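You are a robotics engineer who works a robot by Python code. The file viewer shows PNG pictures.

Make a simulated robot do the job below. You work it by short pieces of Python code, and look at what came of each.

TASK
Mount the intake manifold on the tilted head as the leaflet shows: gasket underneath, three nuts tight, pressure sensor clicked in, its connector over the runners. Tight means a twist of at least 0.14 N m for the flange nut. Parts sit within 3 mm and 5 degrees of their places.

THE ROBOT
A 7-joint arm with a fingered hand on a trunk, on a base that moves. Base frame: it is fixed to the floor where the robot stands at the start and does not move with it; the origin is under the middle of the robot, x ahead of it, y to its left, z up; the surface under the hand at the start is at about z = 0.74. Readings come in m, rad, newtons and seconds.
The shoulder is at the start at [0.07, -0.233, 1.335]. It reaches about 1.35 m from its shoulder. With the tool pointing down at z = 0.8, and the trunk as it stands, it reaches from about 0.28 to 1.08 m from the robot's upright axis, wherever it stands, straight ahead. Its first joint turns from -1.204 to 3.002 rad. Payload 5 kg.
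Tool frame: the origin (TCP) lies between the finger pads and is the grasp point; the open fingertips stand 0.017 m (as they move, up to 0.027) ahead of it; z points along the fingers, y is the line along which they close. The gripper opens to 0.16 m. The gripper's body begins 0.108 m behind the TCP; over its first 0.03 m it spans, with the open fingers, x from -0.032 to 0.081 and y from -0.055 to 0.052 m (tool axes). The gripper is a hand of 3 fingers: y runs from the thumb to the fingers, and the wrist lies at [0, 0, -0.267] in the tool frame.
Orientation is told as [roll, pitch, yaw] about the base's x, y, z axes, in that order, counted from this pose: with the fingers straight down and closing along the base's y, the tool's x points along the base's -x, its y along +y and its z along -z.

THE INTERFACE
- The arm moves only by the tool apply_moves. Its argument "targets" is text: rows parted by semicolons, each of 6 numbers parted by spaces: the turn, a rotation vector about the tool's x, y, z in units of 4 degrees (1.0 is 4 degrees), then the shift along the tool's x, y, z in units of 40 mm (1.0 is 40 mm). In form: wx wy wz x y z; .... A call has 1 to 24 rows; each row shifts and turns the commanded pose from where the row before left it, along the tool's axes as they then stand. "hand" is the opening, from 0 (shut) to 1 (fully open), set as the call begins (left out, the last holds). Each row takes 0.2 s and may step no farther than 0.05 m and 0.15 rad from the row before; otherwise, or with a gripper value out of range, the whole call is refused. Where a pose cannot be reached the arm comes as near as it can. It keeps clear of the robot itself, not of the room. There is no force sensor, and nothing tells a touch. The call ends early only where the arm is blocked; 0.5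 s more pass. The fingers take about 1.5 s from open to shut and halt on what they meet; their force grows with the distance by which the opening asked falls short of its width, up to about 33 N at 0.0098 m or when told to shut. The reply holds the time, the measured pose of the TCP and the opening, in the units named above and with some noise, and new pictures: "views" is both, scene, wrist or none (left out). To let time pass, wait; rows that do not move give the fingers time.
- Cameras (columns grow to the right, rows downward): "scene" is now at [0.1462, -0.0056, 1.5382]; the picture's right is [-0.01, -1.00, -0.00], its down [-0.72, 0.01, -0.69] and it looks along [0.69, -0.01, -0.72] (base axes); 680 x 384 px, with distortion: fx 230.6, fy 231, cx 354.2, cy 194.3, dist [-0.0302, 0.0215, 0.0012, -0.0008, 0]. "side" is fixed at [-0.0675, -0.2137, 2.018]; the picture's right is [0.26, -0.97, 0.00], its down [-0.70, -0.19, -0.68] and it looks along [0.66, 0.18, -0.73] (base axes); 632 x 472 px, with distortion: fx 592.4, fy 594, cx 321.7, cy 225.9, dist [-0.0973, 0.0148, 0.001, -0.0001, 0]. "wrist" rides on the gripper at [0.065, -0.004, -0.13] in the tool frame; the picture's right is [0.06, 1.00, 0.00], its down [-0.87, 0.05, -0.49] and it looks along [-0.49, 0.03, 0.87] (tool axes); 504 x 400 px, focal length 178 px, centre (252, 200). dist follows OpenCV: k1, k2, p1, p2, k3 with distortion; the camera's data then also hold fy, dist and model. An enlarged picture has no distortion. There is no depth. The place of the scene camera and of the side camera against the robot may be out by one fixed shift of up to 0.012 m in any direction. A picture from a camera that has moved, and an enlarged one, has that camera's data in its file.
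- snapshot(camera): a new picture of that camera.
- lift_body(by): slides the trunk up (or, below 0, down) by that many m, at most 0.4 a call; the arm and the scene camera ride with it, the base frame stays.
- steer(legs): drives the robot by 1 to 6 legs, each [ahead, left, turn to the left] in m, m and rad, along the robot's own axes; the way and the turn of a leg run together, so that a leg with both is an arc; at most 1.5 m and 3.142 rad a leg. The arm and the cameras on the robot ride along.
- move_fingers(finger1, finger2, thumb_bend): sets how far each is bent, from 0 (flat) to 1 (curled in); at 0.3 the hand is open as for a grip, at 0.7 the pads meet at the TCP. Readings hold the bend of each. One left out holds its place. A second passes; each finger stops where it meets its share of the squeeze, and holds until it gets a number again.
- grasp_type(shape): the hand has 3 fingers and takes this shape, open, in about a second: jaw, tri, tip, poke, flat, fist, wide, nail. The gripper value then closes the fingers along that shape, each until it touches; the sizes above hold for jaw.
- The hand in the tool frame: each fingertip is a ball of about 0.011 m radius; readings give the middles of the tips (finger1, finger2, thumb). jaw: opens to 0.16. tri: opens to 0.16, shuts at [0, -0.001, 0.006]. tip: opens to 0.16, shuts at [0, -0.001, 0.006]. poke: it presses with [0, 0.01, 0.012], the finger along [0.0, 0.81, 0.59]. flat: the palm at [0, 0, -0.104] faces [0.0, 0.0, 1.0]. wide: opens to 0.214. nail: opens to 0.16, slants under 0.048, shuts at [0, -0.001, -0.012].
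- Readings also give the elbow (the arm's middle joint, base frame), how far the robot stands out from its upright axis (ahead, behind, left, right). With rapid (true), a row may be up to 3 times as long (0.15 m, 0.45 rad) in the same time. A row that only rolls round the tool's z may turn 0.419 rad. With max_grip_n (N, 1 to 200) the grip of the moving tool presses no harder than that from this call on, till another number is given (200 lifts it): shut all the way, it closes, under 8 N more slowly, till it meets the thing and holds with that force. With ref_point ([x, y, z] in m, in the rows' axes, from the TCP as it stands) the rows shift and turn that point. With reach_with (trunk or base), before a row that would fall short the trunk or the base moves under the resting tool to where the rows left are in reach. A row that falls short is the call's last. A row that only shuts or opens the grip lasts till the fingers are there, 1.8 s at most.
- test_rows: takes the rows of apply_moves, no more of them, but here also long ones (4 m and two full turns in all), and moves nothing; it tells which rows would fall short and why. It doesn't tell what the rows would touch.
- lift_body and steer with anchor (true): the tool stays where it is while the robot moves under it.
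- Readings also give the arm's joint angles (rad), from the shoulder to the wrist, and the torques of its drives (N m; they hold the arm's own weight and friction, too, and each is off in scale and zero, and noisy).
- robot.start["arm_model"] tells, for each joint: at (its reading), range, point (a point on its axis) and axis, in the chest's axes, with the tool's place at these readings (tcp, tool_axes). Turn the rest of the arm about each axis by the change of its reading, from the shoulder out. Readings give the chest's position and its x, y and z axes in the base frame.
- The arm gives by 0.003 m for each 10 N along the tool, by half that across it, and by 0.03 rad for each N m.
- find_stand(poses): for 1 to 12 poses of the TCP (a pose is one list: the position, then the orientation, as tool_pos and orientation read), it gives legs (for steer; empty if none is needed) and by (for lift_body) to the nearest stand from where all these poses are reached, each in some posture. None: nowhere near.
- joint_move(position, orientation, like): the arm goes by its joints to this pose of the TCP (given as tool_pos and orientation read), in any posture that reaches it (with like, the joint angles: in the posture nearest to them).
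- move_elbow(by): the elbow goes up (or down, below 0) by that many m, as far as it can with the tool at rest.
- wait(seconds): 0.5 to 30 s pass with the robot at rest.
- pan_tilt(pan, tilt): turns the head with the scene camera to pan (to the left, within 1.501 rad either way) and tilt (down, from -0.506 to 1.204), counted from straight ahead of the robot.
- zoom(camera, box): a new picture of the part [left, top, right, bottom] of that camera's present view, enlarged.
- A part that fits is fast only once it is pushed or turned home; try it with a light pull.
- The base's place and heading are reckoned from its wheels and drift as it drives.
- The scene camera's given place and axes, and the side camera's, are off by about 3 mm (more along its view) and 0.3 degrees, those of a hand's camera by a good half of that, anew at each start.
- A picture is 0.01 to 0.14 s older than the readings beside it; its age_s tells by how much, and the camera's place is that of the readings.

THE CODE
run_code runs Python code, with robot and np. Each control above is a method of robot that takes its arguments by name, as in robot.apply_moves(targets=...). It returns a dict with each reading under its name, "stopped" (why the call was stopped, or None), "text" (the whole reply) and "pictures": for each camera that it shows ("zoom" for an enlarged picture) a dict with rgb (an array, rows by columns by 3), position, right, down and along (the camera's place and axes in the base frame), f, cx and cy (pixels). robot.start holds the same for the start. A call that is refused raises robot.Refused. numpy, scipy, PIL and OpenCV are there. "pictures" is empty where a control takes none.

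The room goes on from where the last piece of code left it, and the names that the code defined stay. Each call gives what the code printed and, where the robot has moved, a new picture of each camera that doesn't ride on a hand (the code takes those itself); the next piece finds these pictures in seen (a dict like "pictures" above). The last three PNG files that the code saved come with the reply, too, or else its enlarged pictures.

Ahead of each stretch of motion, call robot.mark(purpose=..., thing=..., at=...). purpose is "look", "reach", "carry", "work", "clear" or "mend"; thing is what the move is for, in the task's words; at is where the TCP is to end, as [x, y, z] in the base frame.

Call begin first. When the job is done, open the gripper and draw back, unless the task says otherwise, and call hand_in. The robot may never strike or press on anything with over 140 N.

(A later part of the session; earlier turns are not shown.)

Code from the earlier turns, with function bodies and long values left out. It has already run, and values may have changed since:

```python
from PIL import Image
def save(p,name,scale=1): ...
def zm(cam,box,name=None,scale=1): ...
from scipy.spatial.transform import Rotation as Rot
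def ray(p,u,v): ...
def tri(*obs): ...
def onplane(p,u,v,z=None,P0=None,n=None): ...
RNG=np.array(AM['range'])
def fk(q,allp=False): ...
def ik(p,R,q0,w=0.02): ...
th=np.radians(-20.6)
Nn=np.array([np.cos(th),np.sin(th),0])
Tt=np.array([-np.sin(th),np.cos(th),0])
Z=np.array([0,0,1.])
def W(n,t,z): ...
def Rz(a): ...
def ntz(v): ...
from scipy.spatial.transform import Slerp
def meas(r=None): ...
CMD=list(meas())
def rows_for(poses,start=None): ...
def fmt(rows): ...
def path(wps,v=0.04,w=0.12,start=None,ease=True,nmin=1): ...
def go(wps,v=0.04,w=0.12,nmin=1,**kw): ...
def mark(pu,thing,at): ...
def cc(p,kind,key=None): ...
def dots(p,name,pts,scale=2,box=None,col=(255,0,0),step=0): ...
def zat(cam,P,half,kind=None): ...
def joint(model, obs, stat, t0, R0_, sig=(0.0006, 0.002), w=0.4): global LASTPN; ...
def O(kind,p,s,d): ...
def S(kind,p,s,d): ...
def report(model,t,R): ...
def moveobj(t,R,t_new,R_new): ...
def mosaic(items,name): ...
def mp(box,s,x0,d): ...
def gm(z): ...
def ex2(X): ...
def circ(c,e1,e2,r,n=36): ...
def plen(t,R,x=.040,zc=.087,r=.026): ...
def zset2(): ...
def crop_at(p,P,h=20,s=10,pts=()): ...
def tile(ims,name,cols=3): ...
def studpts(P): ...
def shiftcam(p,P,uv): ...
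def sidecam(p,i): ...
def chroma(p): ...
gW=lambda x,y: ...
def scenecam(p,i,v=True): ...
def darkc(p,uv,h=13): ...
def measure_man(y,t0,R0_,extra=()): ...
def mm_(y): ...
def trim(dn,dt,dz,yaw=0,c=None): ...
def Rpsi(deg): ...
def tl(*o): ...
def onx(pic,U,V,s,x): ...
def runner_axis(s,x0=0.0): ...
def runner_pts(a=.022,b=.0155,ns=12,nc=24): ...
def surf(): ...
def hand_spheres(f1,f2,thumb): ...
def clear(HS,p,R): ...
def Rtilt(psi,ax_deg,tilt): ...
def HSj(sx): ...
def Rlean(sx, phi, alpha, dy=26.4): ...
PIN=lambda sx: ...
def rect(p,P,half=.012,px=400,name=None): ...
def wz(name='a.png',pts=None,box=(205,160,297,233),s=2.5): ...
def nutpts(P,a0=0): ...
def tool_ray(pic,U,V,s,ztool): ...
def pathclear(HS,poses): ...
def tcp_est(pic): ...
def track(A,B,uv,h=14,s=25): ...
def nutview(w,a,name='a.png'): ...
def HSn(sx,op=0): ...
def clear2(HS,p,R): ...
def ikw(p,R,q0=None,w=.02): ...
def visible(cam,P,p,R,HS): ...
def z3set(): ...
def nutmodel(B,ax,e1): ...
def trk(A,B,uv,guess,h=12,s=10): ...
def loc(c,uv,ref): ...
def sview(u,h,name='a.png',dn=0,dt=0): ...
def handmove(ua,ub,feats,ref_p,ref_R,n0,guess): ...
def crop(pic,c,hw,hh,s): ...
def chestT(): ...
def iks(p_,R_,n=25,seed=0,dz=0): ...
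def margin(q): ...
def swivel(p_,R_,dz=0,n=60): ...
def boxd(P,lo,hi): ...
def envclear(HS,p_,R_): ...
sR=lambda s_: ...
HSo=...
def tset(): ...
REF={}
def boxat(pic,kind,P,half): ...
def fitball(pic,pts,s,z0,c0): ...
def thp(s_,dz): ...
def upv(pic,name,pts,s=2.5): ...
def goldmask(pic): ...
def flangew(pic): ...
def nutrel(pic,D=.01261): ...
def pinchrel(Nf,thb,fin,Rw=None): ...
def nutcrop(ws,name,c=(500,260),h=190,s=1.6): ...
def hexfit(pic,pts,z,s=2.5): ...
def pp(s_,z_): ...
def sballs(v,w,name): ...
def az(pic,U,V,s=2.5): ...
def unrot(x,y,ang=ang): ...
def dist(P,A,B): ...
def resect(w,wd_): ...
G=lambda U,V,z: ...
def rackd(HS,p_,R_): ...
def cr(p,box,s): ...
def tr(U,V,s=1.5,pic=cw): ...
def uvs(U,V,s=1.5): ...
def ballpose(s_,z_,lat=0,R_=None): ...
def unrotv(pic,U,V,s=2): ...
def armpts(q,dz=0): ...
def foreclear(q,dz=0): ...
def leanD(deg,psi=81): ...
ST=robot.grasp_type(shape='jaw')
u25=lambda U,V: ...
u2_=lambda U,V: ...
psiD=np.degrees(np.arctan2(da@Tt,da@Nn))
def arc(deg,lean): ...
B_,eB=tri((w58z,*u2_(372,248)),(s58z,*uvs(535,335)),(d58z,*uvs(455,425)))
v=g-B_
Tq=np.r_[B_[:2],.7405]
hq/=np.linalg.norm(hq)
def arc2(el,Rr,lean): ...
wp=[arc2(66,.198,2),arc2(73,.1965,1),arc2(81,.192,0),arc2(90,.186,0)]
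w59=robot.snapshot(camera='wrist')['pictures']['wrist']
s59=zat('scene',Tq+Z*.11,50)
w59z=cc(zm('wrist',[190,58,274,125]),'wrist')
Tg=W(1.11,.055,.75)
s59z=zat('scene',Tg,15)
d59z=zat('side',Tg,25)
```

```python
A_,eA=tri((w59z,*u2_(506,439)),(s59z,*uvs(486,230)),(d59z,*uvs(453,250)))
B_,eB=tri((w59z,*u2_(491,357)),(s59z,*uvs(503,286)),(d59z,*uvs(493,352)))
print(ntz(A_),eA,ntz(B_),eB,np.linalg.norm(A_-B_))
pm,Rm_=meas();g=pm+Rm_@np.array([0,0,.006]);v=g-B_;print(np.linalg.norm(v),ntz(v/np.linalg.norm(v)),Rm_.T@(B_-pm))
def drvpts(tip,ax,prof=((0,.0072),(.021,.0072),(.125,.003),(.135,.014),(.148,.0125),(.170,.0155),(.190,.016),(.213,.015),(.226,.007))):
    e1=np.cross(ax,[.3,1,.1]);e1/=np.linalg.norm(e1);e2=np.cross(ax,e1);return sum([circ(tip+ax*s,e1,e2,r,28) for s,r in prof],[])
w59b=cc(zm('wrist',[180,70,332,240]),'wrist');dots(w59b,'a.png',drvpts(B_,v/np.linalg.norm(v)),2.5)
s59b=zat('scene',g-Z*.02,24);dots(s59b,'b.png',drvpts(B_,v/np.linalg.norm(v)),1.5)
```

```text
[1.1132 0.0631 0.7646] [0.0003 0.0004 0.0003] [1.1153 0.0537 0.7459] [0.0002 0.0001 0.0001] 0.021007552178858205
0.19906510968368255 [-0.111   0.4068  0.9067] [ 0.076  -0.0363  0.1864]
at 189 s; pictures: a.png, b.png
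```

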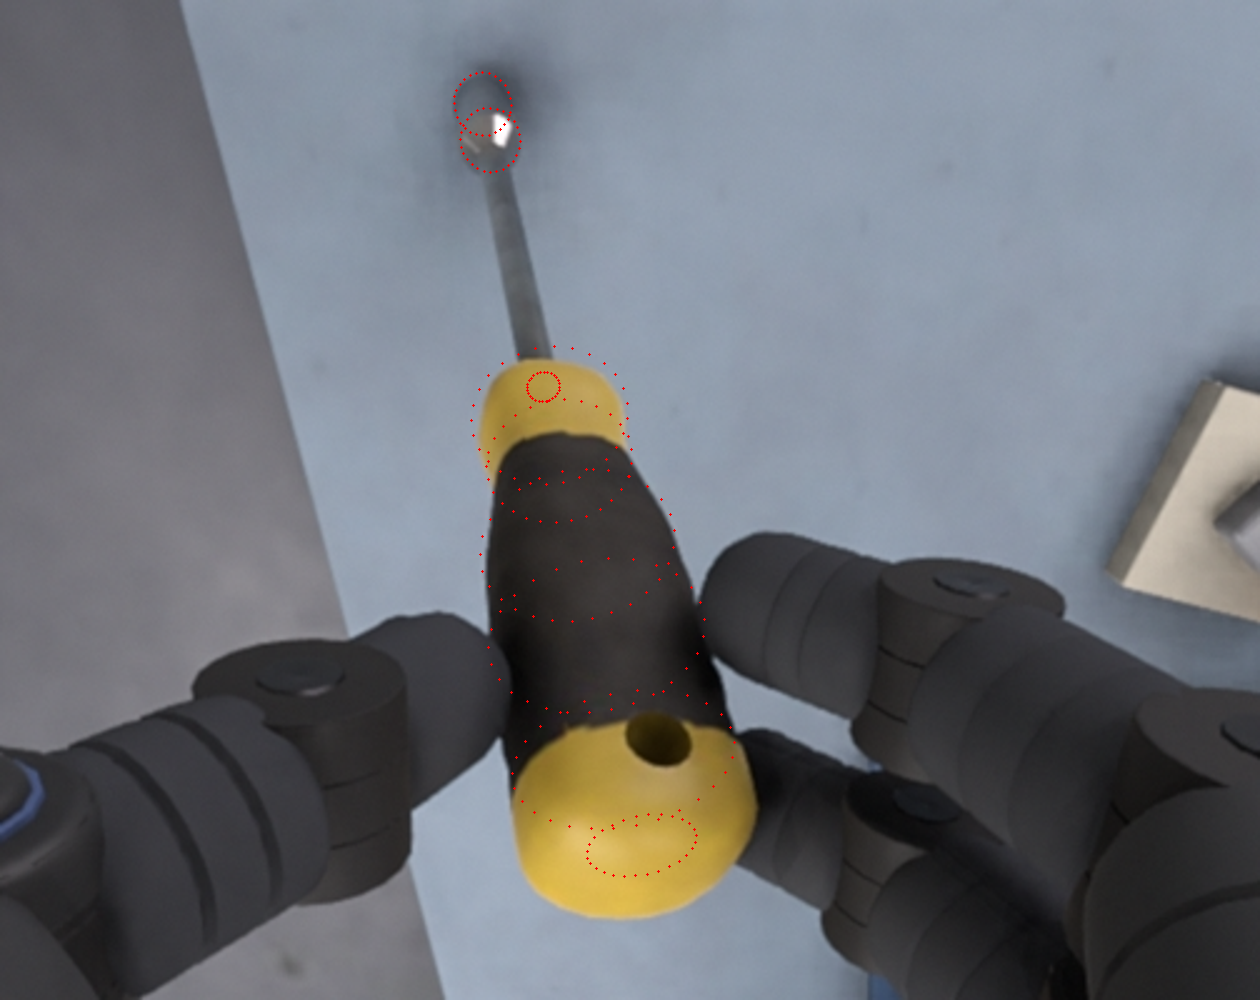

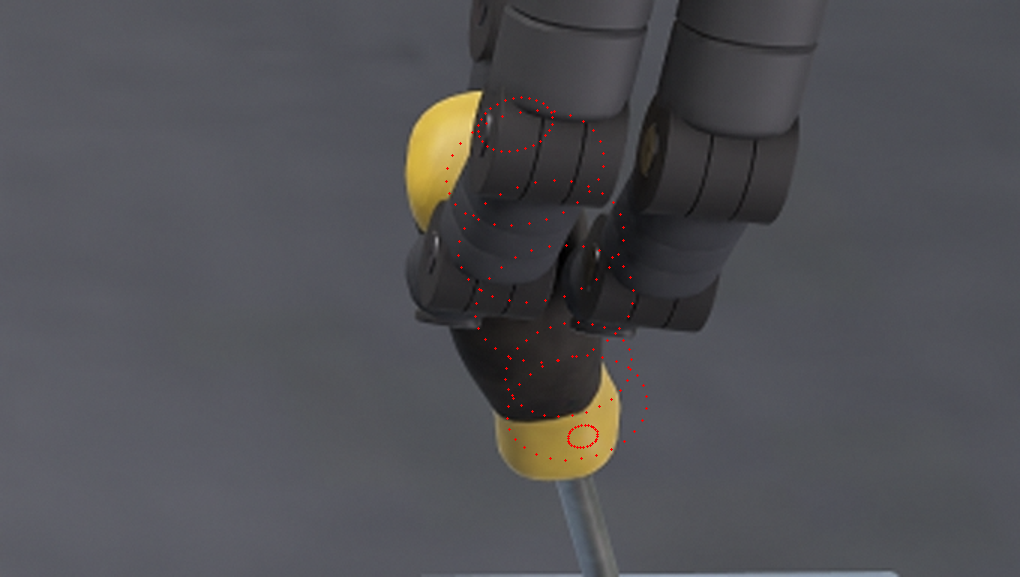

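```python
gC=CMD[0]+CMD[1]@np.array([-.002,0,.006]);tipC=B_+(CMD[0]-pm)
u=tipC-gC;u/=np.linalg.norm(u);z0_=CMD[1][:,2];axr=np.cross(z0_,u);ang=np.arcsin(np.linalg.norm(axr));axr/=np.linalg.norm(axr);print(np.degrees(ang))
R1=Rot.from_rotvec(axr*ang).as_matrix()@CMD[1];P1=gC-R1[:,2]*.006+Z*.001
q,e=ikw(P1,R1);print(np.round(q,2),e,foreclear(q),envclear(HSj(1),P1,R1))
mark('carry','nut driver',P1);go([(P1,R1)],w=.07)
w60=cc(zm('wrist',[180,70,332,240]),'wrist');save(w60,'a.png',2.5);s60=zat('scene',(gC+tipC)/2+Z*.02,50);save(s60,'b.png',1.5)
```

```text
25.41133053784699
[ 1.78  0.47 -2.16  1.33 -1.38 -0.07 -0.54] 8.282073653118478e-05 104 [109.9  84.5 152.4]
t 191.2 stopped None ntz [1.0933 0.1392 0.9343] err mm [-1.85 -0.27  2.88] rot mrad [-2.  -2.4 -3.5] w 0.0243
  q [1.817, 0.464, -2.213, 1.365, -1.356, -0.045, -0.508] tq [54.84, -3.21, 18.94, -0.69, -0.9, -0.91, 0.37] 
  tips [[0.0154, 0.0221, 0.0054], [-0.0151, 0.023, 0.0061], [0.0003, -0.0243, 0.0047]] bend [0.64, 0.64, 0.64]
at 192 s; pictures: scene, side, a.png, b.png
```

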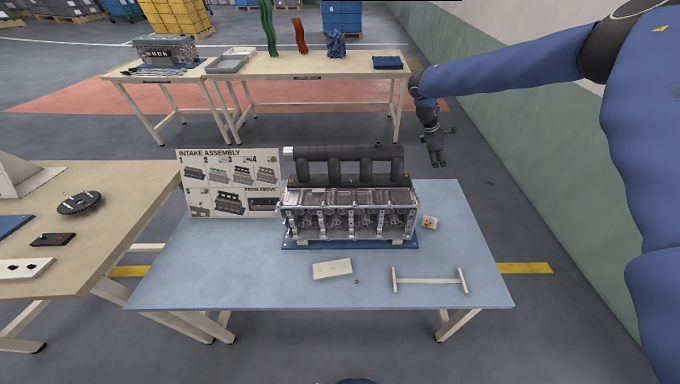

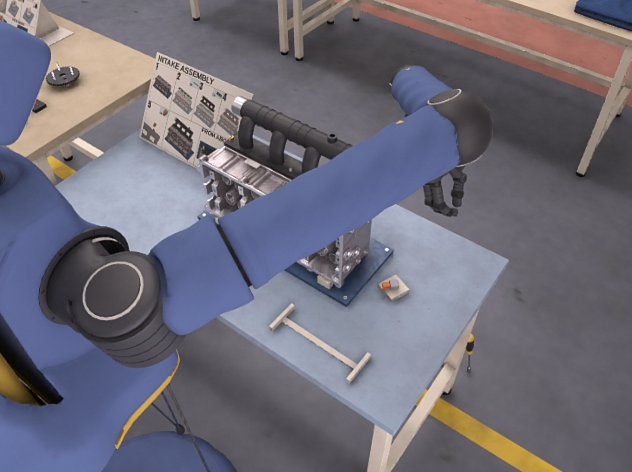

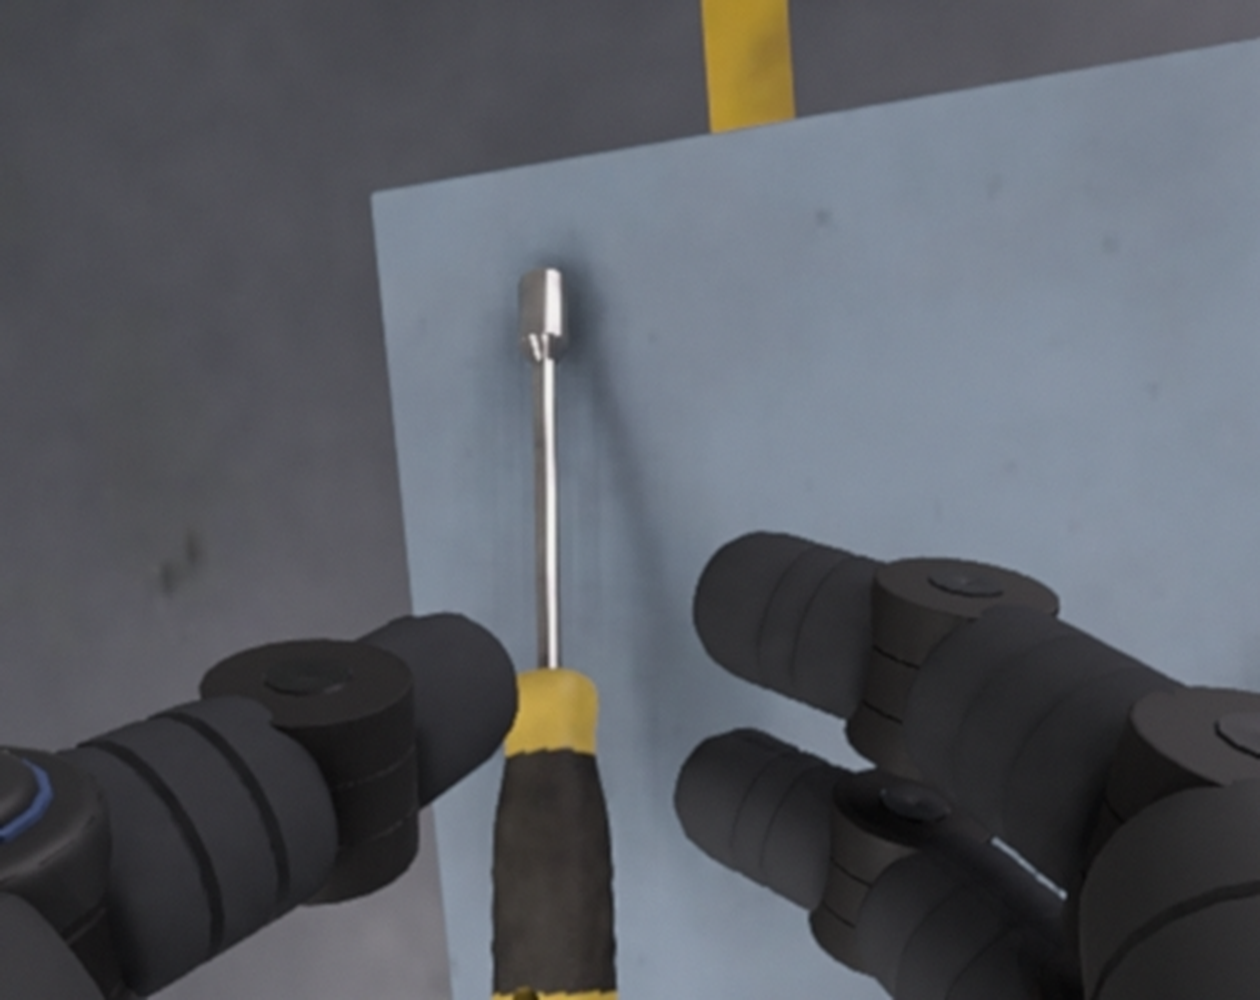

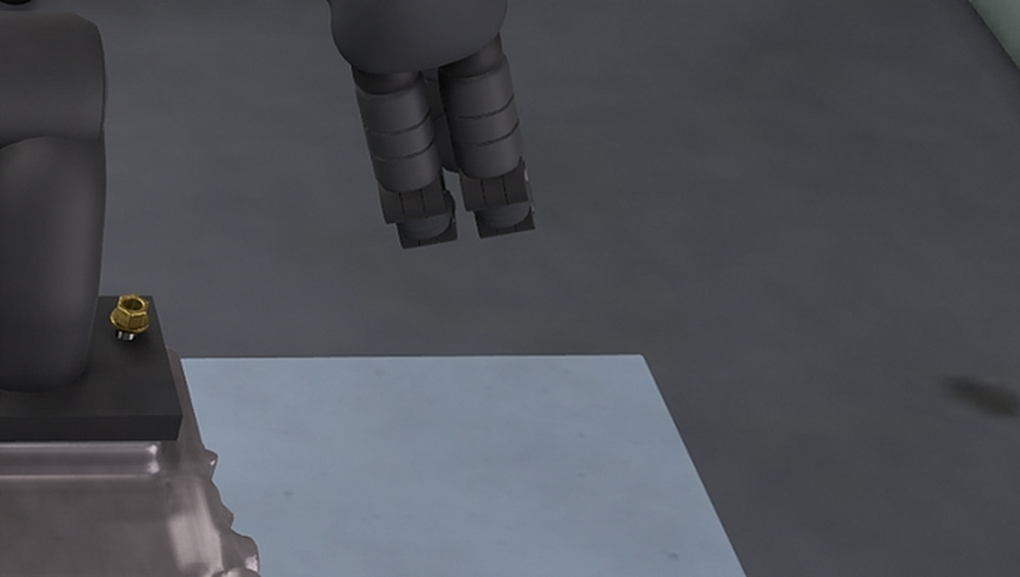

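```python
d61=robot.snapshot(camera='side')['pictures']['side'];s61=robot.snapshot(camera='scene')['pictures']['scene'];w61=robot.snapshot(camera='wrist')['pictures']['wrist']
zF=cc(zm('side',[410,305,530,395]),'side');save(zF,'a.png',1.5);save(s61,'b.png',2);save(w61,'c.png',2.5)
for uv,z in(((470,334),.016),((470,373),.007)): print(ntz(onplane(cc(d61,'side'),*uv,z=z)))
```

```text
[1.4021 0.0554 0.016 ]
[ 1.2511 -0.0232  0.007 ]
at 194 s; pictures: a.png, b.png, c.png
```

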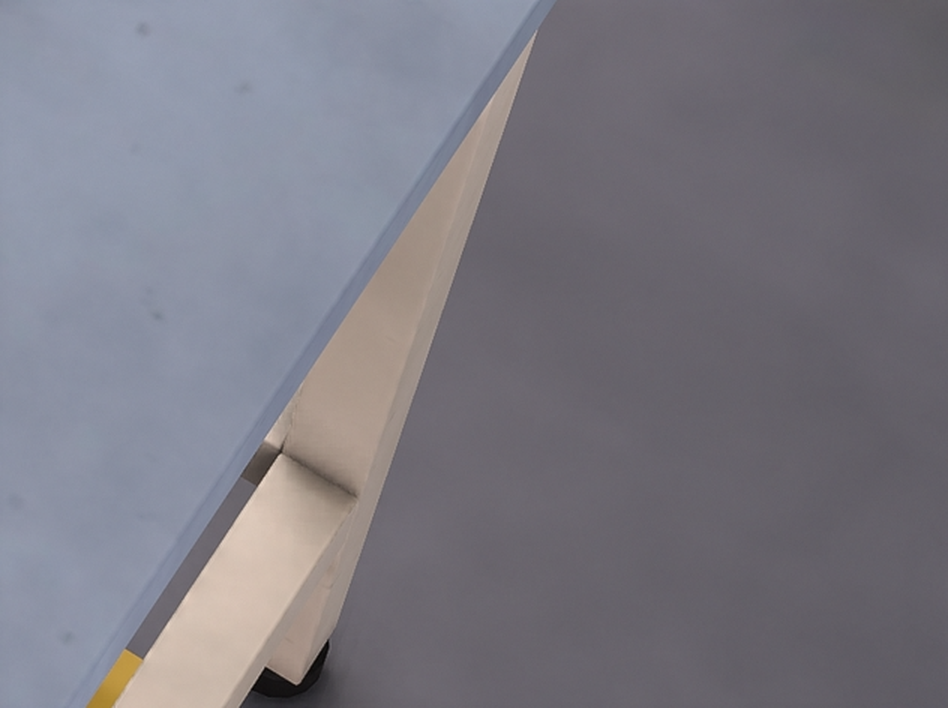

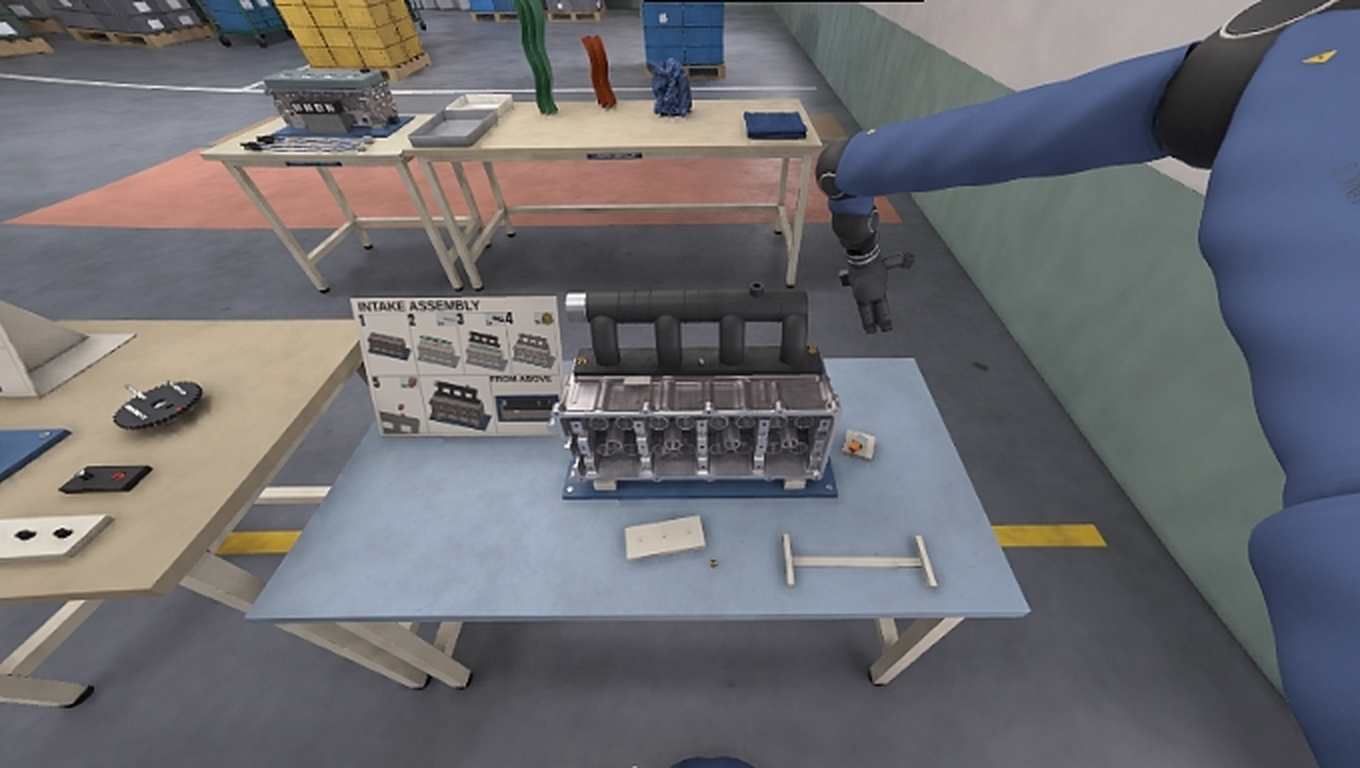

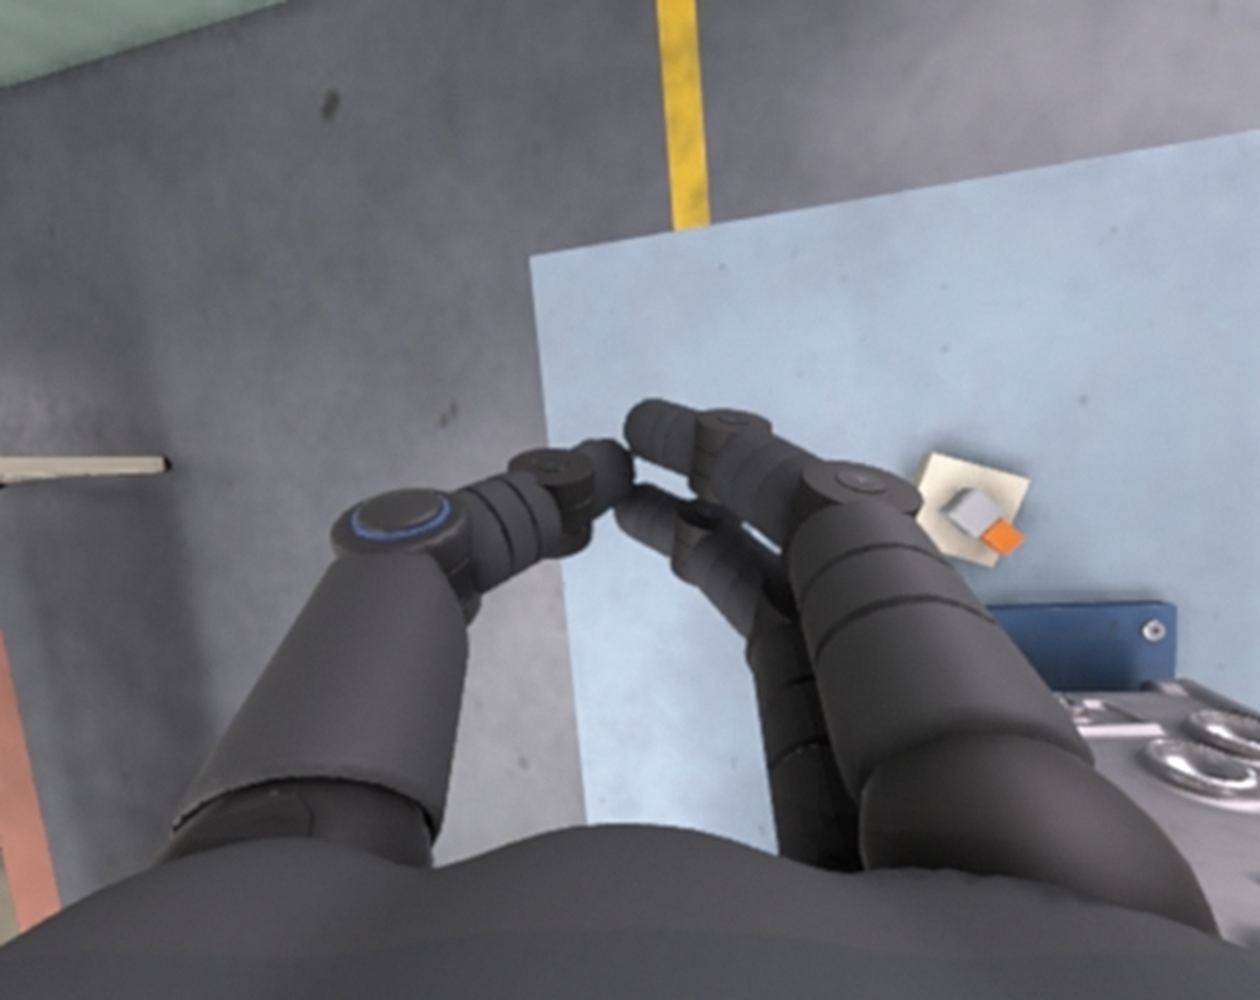

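```python
save(d61,'a.png',2);z1=zm('scene',[400,250,640,384],'b.png',2);z2=zm('side',[330,330,520,472],'c.png',1.5)
dm=seen['side'];print(dm.get('age_s'))
```

```text
0.04
at 197 s; pictures: a.png, b.png, c.png
```

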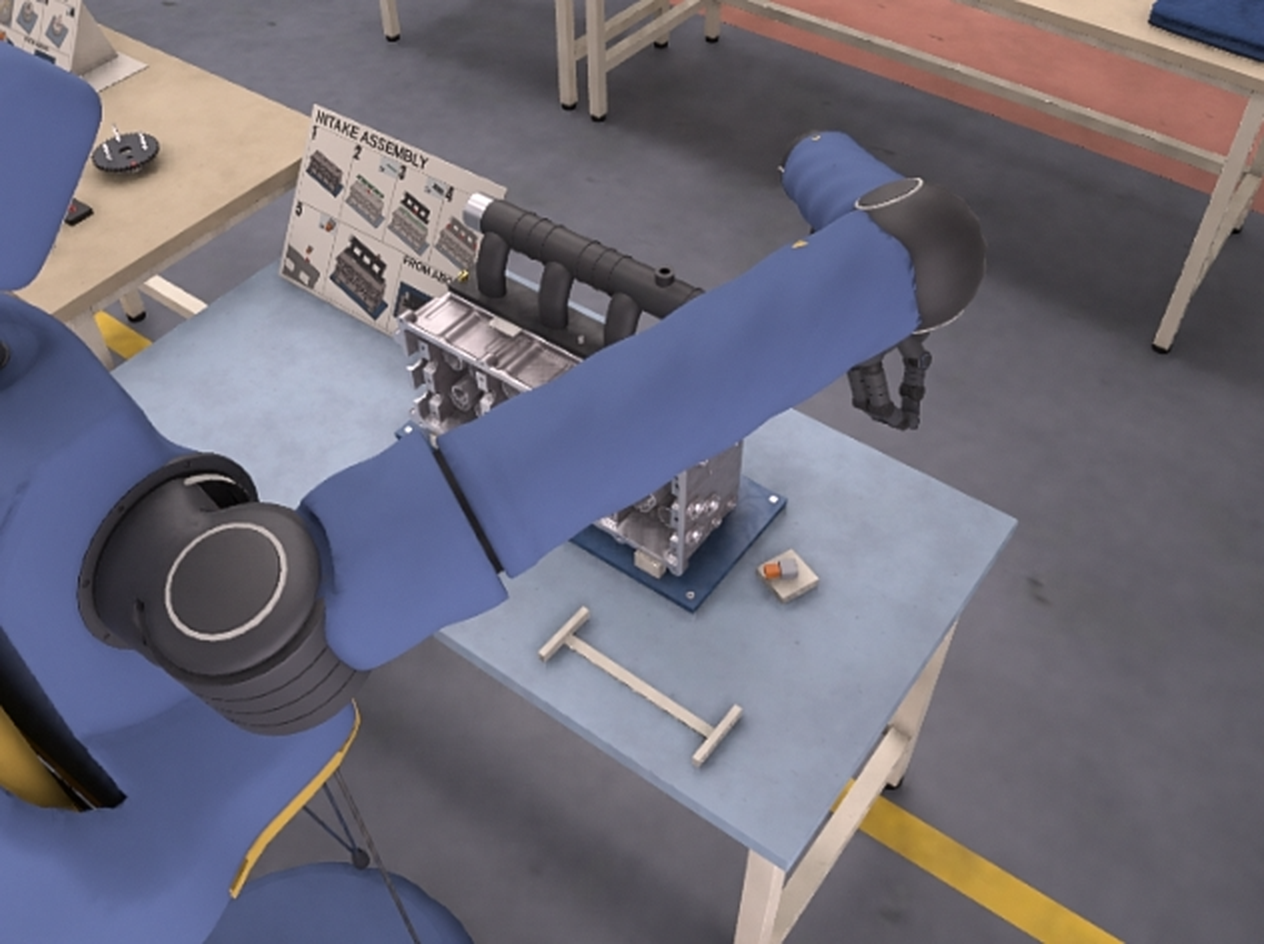

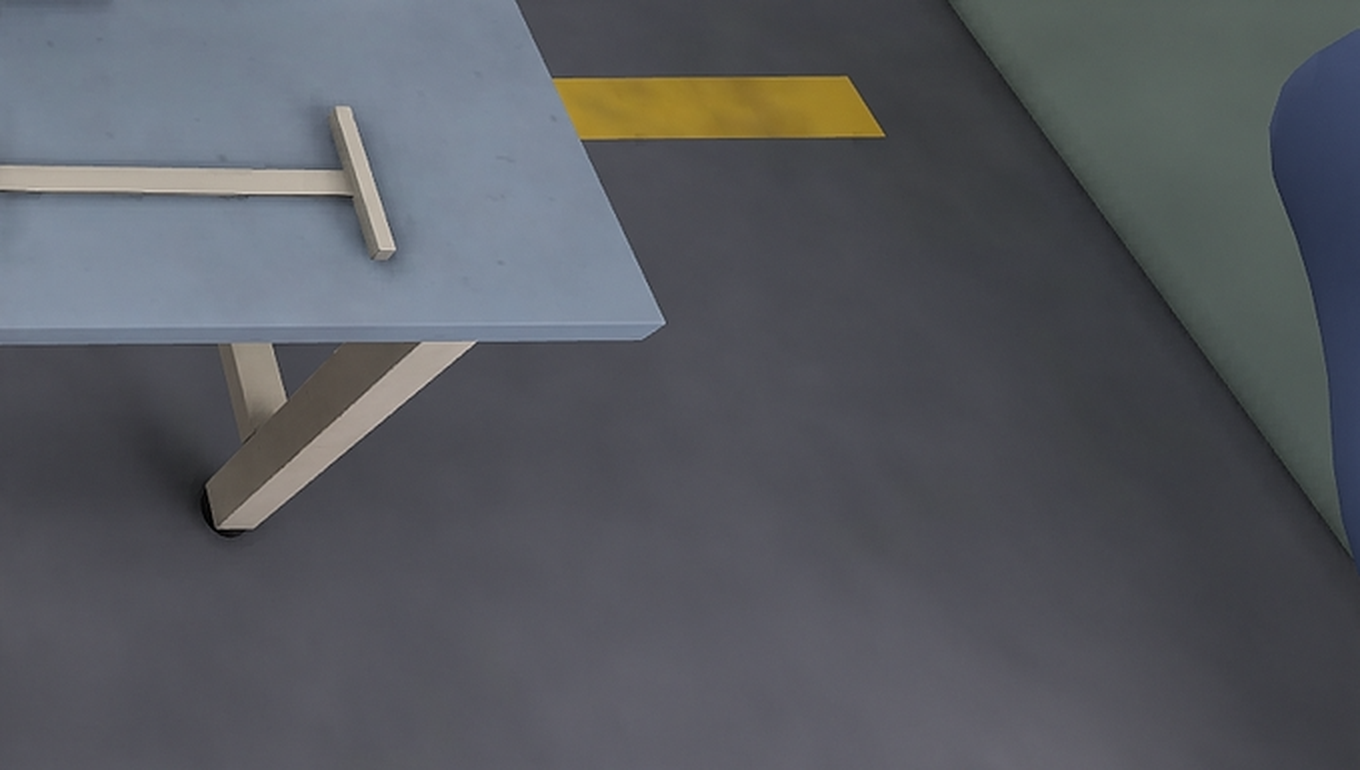

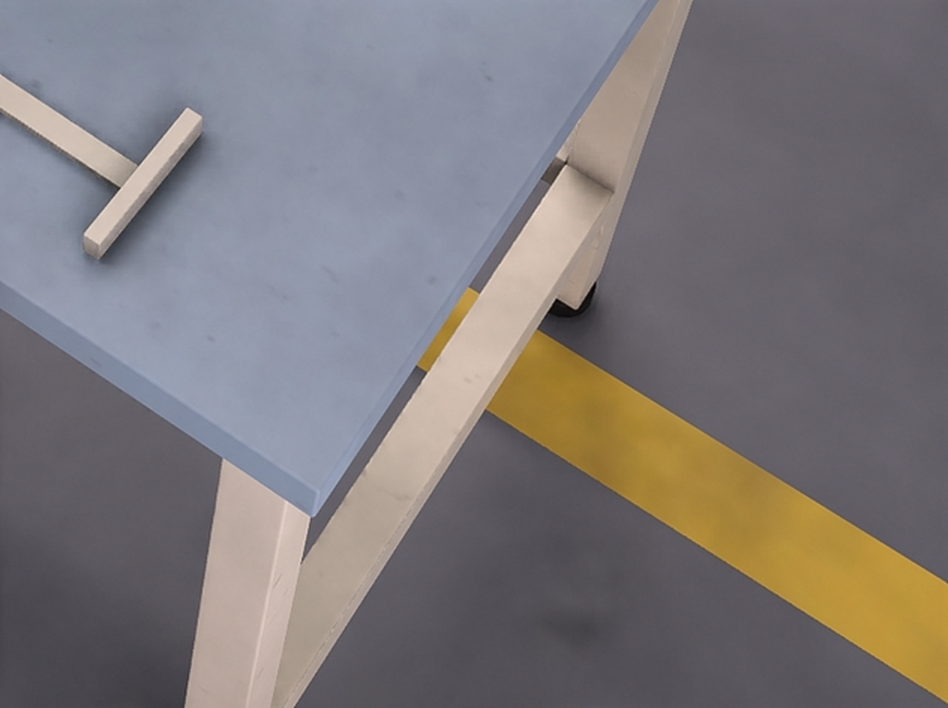

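```python
cs=cc(s61,'scene');cd=cc(d61,'side')
print('wall',[ntz(onplane(cs,u/2,v/2,z=0)) for u,v in((1280,697),(1000,320),(900,183))])
print('legs scene',[ntz(onplane(cs,u/2,v/2,z=0.005)) for u,v in((878,680),(462,683),(418,684))])
print('rear right leg',ntz(onplane(cd,895/2,783/2,z=.005)))
print('corners',[ntz(onplane(cs,u/2,v/2,z=.7395)) for u,v in((1030,611),(914,358),(246,617))])
RLk=Rpsi(90);wp=[(W(1.04,-.08,.89),Slerp([0,1],Rot.from_matrix([CMD[1],RLk]))(.6).as_matrix()),(W(.93,-.28,.78),RLk)]
q=np.array(ST['joint angles'])
for p_,R_ in path(wp): q,e=ikw(p_,R_,q);print(ntz(p_),np.round(q,2),round(e,3),np.round(ntz(armpts(q)[3]),2))
print(robot.test_rows(targets=fmt(rows_for(path(wp))))['text'])
```

```text
wall [array([ 0.5944, -1.0755,  0.    ]), array([ 2.2894, -1.0813,  0.    ]), array([ 4.0959, -1.0728,  0.    ])]
legs scene [array([0.6193, 0.021 , 0.005 ]), array([0.6211, 1.2237, 0.005 ]), array([0.62  , 1.3502, 0.005 ])]
rear right leg [1.1338 0.0103 0.005 ]
corners [array([ 0.5696, -0.0265,  0.7395]), array([ 1.1872, -0.0278,  0.7395]), array([0.5741, 1.2692, 0.7395])]
[1.092  0.1184 0.9299] [ 1.81  0.49 -2.22  1.34 -1.33 -0.03 -0.57] 0.0 [0.74 0.04 1.43]
[1.0854 0.0809 0.9257] [ 1.82  0.56 -2.23  1.35 -1.29 -0.02 -0.64] 0.0 [0.72 0.   1.43]
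[1.0777 0.0441 0.92  ] [ 1.82  0.63 -2.23  1.36 -1.25  0.   -0.72] 0.0 [ 0.7  -0.03  1.43]
[1.0688 0.0084 0.9129] [ 1.82  0.69 -2.24  1.35 -1.22  0.03 -0.8 ] 0.0 [ 0.68 -0.06  1.43]
[ 1.0589 -0.0262  0.9048] [ 1.82  0.74 -2.25  1.34 -1.19  0.06 -0.87] 0.0 [ 0.67 -0.08  1.42]
[ 1.0477 -0.0595  0.8959] [ 1.82  0.79 -2.26  1.32 -1.16  0.09 -0.95] 0.0 [ 0.65 -0.1   1.42]
[ 1.0354 -0.0915  0.8864] [ 1.82  0.83 -2.27  1.3  -1.14  0.13 -1.02] 0.0 [ 0.63 -0.12  1.41]
[ 1.022  -0.1228  0.8749] [ 1.81  0.87 -2.28  1.28 -1.12  0.15 -1.09] 0.0 [ 0.62 -0.14  1.4 ]
[ 1.0075 -0.1535  0.8613] [ 1.8   0.91 -2.29  1.25 -1.09  0.18 -1.15] 0.0 [ 0.6  -0.15  1.39]
[ 0.992  -0.1835  0.8457] [ 1.78  0.94 -2.31  1.22 -1.07  0.21 -1.21] 0.0 [ 0.59 -0.16  1.39]
[ 0.9754 -0.2127  0.8283] [ 1.76  0.97 -2.32  1.19 -1.04  0.25 -1.27] 0.0 [ 0.58 -0.17  1.38]
[ 0.9577 -0.2409  0.8095] [ 1.73  0.99 -2.33  1.15 -1.01  0.29 -1.33] 0.0 [ 0.57 -0.18  1.36]
[ 0.9389 -0.2681  0.7894] [ 1.7   1.01 -2.35  1.11 -0.99  0.33 -1.38] 0.0 [ 0.56 -0.19  1.35]
[ 0.93 -0.28  0.78] [ 1.69  1.02 -2.35  1.09 -0.97  0.35 -1.41] 0.0 [ 0.56 -0.19  1.35]
every row is in reach
fingertips at the last pose, as now bent (base frame): [[0.757, -0.599, 0.775], [0.77, -0.572, 0.774], [0.779, -0.591, 0.776]]
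at 199 s; pictures: scene, side
```

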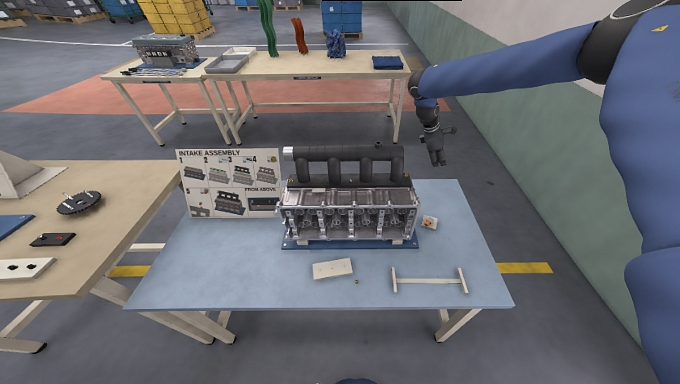

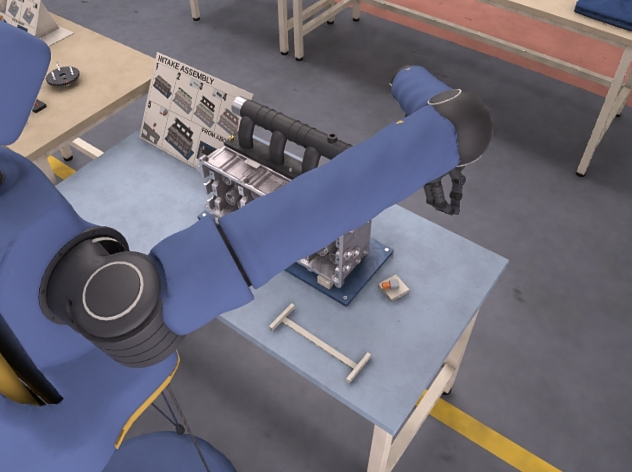

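```python
mark('mend','nut driver',wp[-1][0]);go(wp,hand=.6,max_grip_n=200)
w62=robot.snapshot(camera='wrist')['pictures']['wrist'];save(w62,'a.png',2.5)
```

```text
t 202.1 stopped None ntz [ 0.9294 -0.2771  0.7833] err mm [-0.57  2.89  3.3 ] rot mrad [ 1.  -2.  -5.3] w 0.0948
  q [1.578, 1.072, -2.087, 1.096, -1.103, 0.222, -1.478] tq [37.7, 1.46, 19.53, 0.94, 0.26, -0.7, 0.43] 
  tips [[0.0145, 0.0581, 0.0057], [-0.0152, 0.0579, 0.0075], [-0.0001, -0.0606, 0.0053]] bend [0.46, 0.46, 0.47]
at 202 s; pictures: scene, side, a.png
```

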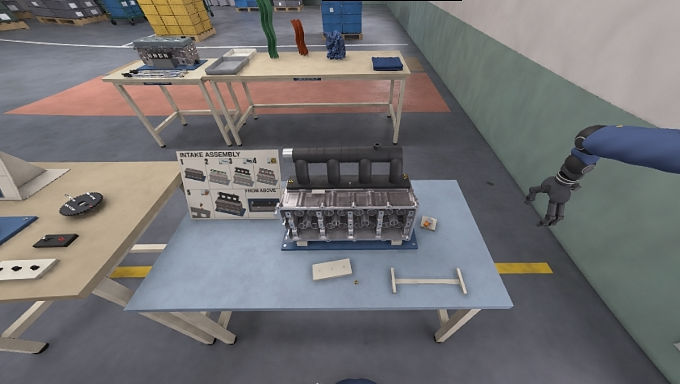

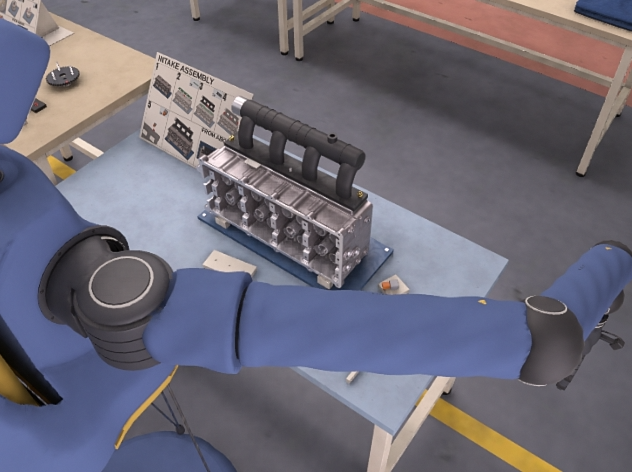

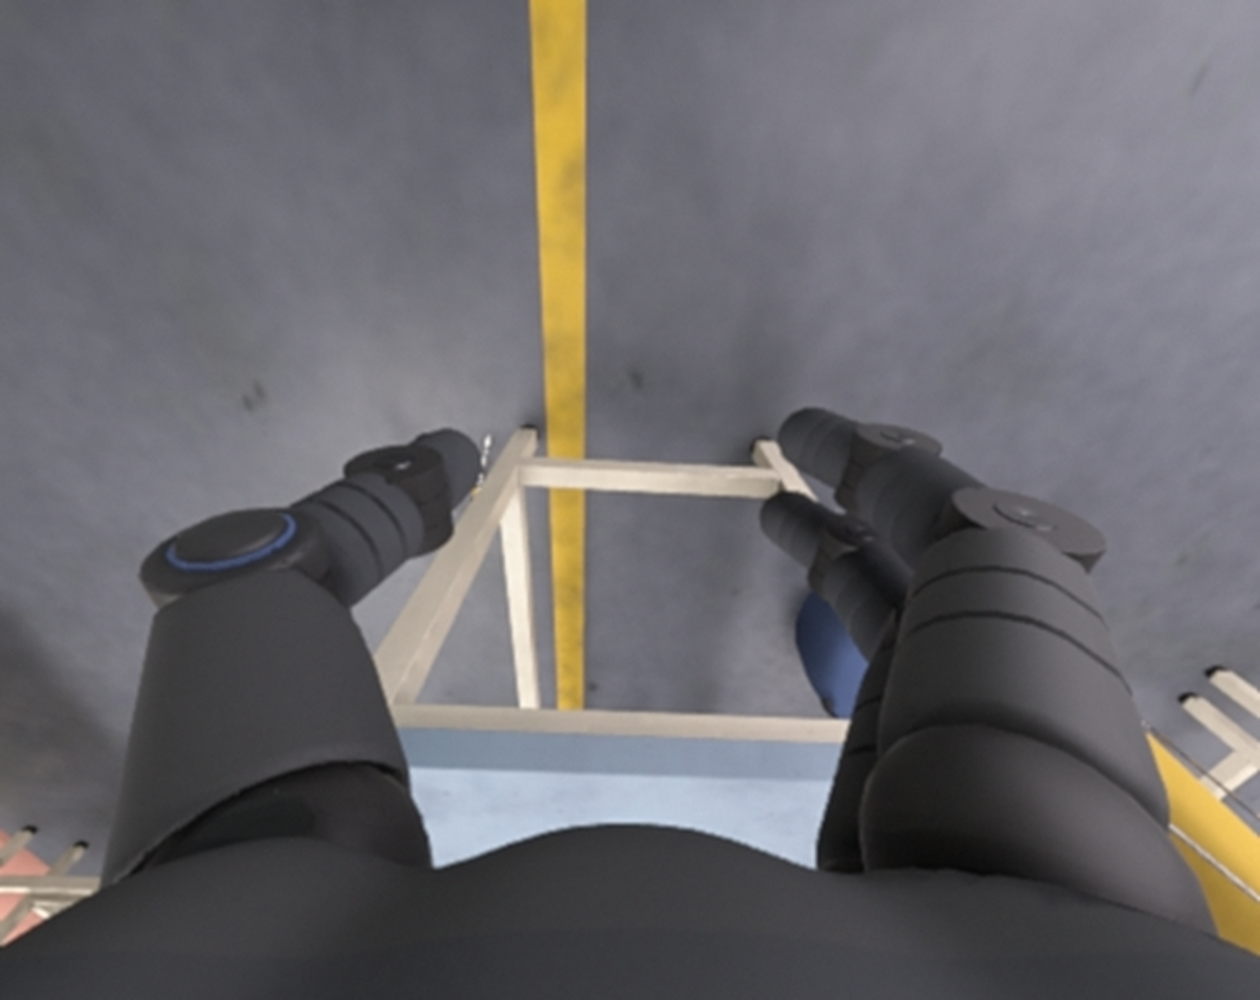

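```python
w62z=cc(zm('wrist',[160,155,235,215]),'wrist');save(w62z,'a.png',2.5)
c62=cc(w62,'wrist')
for nm_,uv,z in(('tip',(488,436),.007),('junction',(476,487),.014),('leg',(529,430),.005),('front leg',(760,447),.005)): print(nm_,ntz(onplane(c62,*u25(*uv),z=z)))
def ont(pic,uv,t): o,d=ray(pic,*uv);return o+d*((t-o@Tt)/(d@Tt))
for nm_,uv,t in(('side stretcher bottom',(600,459),-.005),('top',(600,478),-.005),('apron bottom',(600,710),-.005),('top edge',(600,772),-.027)): print(nm_,ntz(ont(c62,u25(*uv),t)))
```

```text
tip [1.2268 0.0293 0.007 ]
junction [1.2651 0.1529 0.014 ]
leg [1.1377 0.0115 0.005 ]
front leg [0.6333 0.0233 0.005 ]
side stretcher bottom [ 0.9744 -0.005   0.1727]
top [ 0.9696 -0.005   0.2488]
apron bottom [ 0.9426 -0.005   0.676 ]
top edge [ 0.9391 -0.027   0.7386]
at 202 s; pictures: a.png
```

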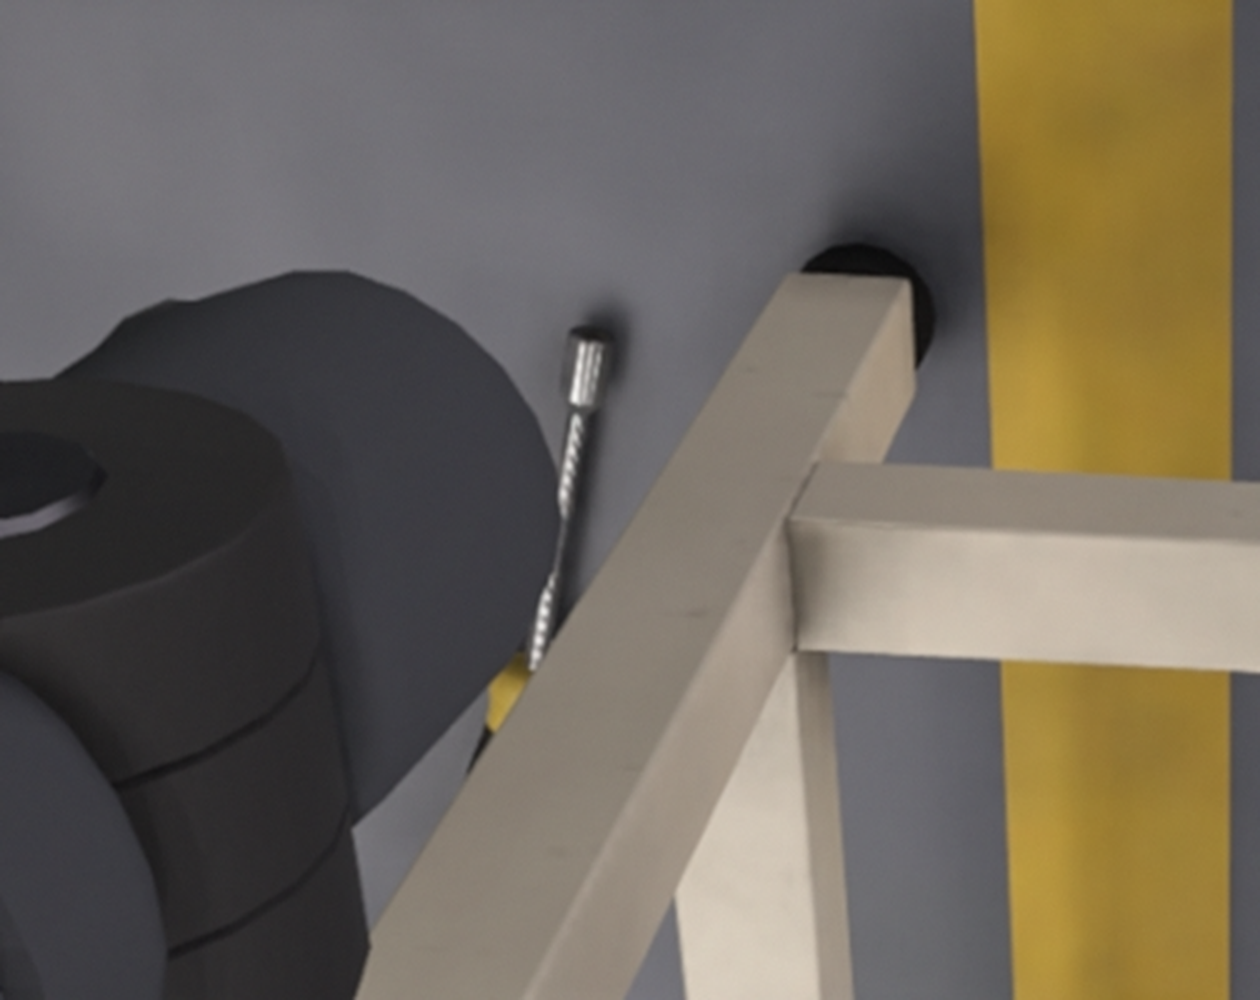

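```python
cp0,cR0=chestT();print(ntz(cp0),ST['robot x, y, heading'],th)
def vchest(n,t,hd,dz): return W(n,t,1.3368+dz),Rz(th+np.radians(hd))
def ikv(vc,p,R,q0,w=.02): return ik(vc[1].T@(p-vc[0]),vc[1].T@R,np.array(q0),w)
def armv(vc,q): return [vc[0]+vc[1]@p for p in fk(q,True)[2]]
TABLE=[((.57,-.03,.67),(1.19,1.27,.74)),((1.11,-.005,0),(1.16,.045,.7)),((.595,-.005,0),(.645,.045,.7)),((1.11,0,.19),(1.16,1.25,.25)),((.6,-.005,.17),(1.16,.045,.25)),((.77,.25,.74),(1.02,.79,1.0)),((.89,.32,1.0),(.98,.75,1.125))]
def armclear(P,boxes=TABLE):
    S_=np.array([np.r_[P[1]*(1-s)+P[3]*s,.075] for s in np.linspace(0,1,15)]+[np.r_[P[3]*(1-s)+P[5]*s,.068*(1-s)+.045*s] for s in np.linspace(0,1,15)])
    return round(min((boxd(S_[:,:3],lo,hi)-S_[:,3]).min() for lo,hi in boxes)*1e3)
def handclear(HS,p_,R_,boxes=TABLE):
    c=p_+HS[:,:3]@R_.T;return round(min((boxd(c,lo,hi)-HS[:,3]).min() for lo,hi in boxes)*1e3)
FT=W(1.2268,.0293,.007);FJ=W(1.2651,.1529,.014);fa=(FJ-FT)/np.linalg.norm(FJ-FT);FG=FT+fa*.172;psF=np.degrees(np.arctan2(fa@Tt,fa@Nn))-180;print(ntz(FG),psF)
for n_,t_,dz in((1.2,-.5,-.4),(1.1,-.5,-.4),(1.0,-.48,-.4),(1.1,-.5,-.55)):
    vc=vchest(n_,t_,90,dz);print(n_,t_,dz);rng=np.random.default_rng(0);out=[]
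    for i in range(30):
        q,e=ikv(vc,FG+Z*.006,Rpsi(psF),RNG[:,0]+(RNG[:,1]-RNG[:,0])*rng.uniform(.1,.9,7),.002)
        if e<.01 and q[2]<-.8: out.append(q)
    last=None
    for q in sorted(out,key=lambda q:q[2]):
        if last is None or abs(q[2]-last)>.25: print('  ',np.round(q,2),round(margin(q),2),np.round(ntz(armv(vc,q)[3]),2),armclear(armv(vc,q)));last=q[2]
print(handclear(HSo,FG,Rpsi(psF)))
print('far table legs',[ntz(onplane(cs,u/2,v/2,z=0.005)) for u,v in((792,285),(478,288))])
```

```text
[0.1689 0.4963 1.3432] [0.3313, 0.4142, -0.347] -0.3595378259108319
[1.2776 0.1934 0.0163] -107.21666928947617
1.2 -0.5 -0.4
   [ 1.28  0.11 -2.56  1.23 -0.53  0.01 -1.56] 0.01 [1.47 0.09 0.75] 79
   [ 1.06  0.29 -2.01  1.18 -0.85 -0.23 -1.94] 0.56 [1.56 0.04 0.66] 79
   [ 0.92  0.34 -1.7   1.15 -0.98 -0.4  -2.12] 0.49 [ 1.58 -0.01  0.61] 79
   [ 0.74  0.34 -1.33  1.12 -1.09 -0.63 -2.32] 0.38 [ 1.59 -0.06  0.55] 79
   [ 0.56  0.29 -0.94  1.11 -1.15 -0.89 -2.56] 0.32 [ 1.56 -0.13  0.49] 79
1.1 -0.5 -0.4
   [ 1.29  0.25 -2.56  1.27 -0.49 -0.01 -1.67] 0.01 [1.45 0.08 0.76] 79
   [ 1.19  0.35 -2.29  1.25 -0.66 -0.1  -1.86] 0.27 [1.5  0.05 0.72] 79
   [ 1.06  0.44 -1.99  1.23 -0.82 -0.23 -2.04] 0.57 [1.54 0.01 0.67] 79
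   [ 0.92  0.48 -1.71  1.2  -0.94 -0.36 -2.19] 0.53 [ 1.55 -0.03  0.63] 79
   [ 0.74  0.48 -1.35  1.18 -1.06 -0.56 -2.38] 0.41 [ 1.56 -0.08  0.57] 79
   [ 0.54  0.42 -0.92  1.15 -1.14 -0.81 -2.61] 0.32 [ 1.53 -0.14  0.5 ] 79
1.0 -0.48 -0.4
   [ 1.29  0.4  -2.56  1.32 -0.46 -0.03 -1.8 ] 0.01 [1.43 0.08 0.76] 79
   [ 1.17  0.52 -2.25  1.3  -0.65 -0.13 -1.99] 0.32 [1.48 0.04 0.72] 79
   [ 1.04  0.59 -1.96  1.28 -0.79 -0.24 -2.15] 0.6 [ 1.51 -0.    0.68] 79
   [ 0.77  0.62 -1.44  1.25 -0.99 -0.46 -2.41] 0.48 [ 1.53 -0.08  0.6 ] 79
   [ 0.5   0.55 -0.9   1.21 -1.13 -0.74 -2.67] 0.33 [ 1.5  -0.16  0.52] 79
1.1 -0.5 -0.55
   [ 1.53  0.33 -2.56  1.58 -0.57 -0.04 -1.59] 0.01 [1.49 0.1  0.74] 79
   [ 1.35  0.5  -2.16  1.55 -0.87 -0.18 -1.8 ] 0.4 [1.57 0.06 0.66] 79
   [ 1.12  0.58 -1.77  1.52 -1.1  -0.34 -1.95] 0.37 [1.61 0.   0.57] 79
   [ 0.92  0.59 -1.43  1.49 -1.27 -0.5  -2.06] 0.2 [ 1.61 -0.04  0.5 ] 79
   [ 0.7   0.54 -1.04  1.45 -1.46 -0.7  -2.17] 0.01 [ 1.59 -0.1   0.42] 79
63
far table legs [array([2.626 , 0.0079, 0.005 ]), array([2.631 , 1.8657, 0.005 ])]
at 202 s; pictures: none, as the robot has not moved
```

```python
print(ST['stands out'])
STAND0=list(ST['robot x, y, heading']);CHEST0=chestT();REF['scene_before']=robot.snapshot(camera='scene')['pictures']['scene']
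mark('mend','nut driver',FG+Z*.006)
ST=robot.steer(legs=[[0,-.45,0],[0,-.56*.52,.52]])
def basep(): x,y,h=ST['robot x, y, heading'];return np.round(ntz(np.array([x,y,0]))[:2],3),round(np.degrees(h-th),1)
print(ST['stopped'],basep(),ntz(np.array(ST['tool_pos'])),'arc would give',.724-.56*np.cos(.52),.054-.56*np.sin(.52))
```

```text
[0.854, 0.28, 0.28, 0.877]
None (array([ 0.251, -0.224]), np.float64(31.3)) [ 1.3073 -0.504   0.7852] arc would give 0.238021259380516 -0.2242528771924926
at 209 s; pictures: scene, side
```

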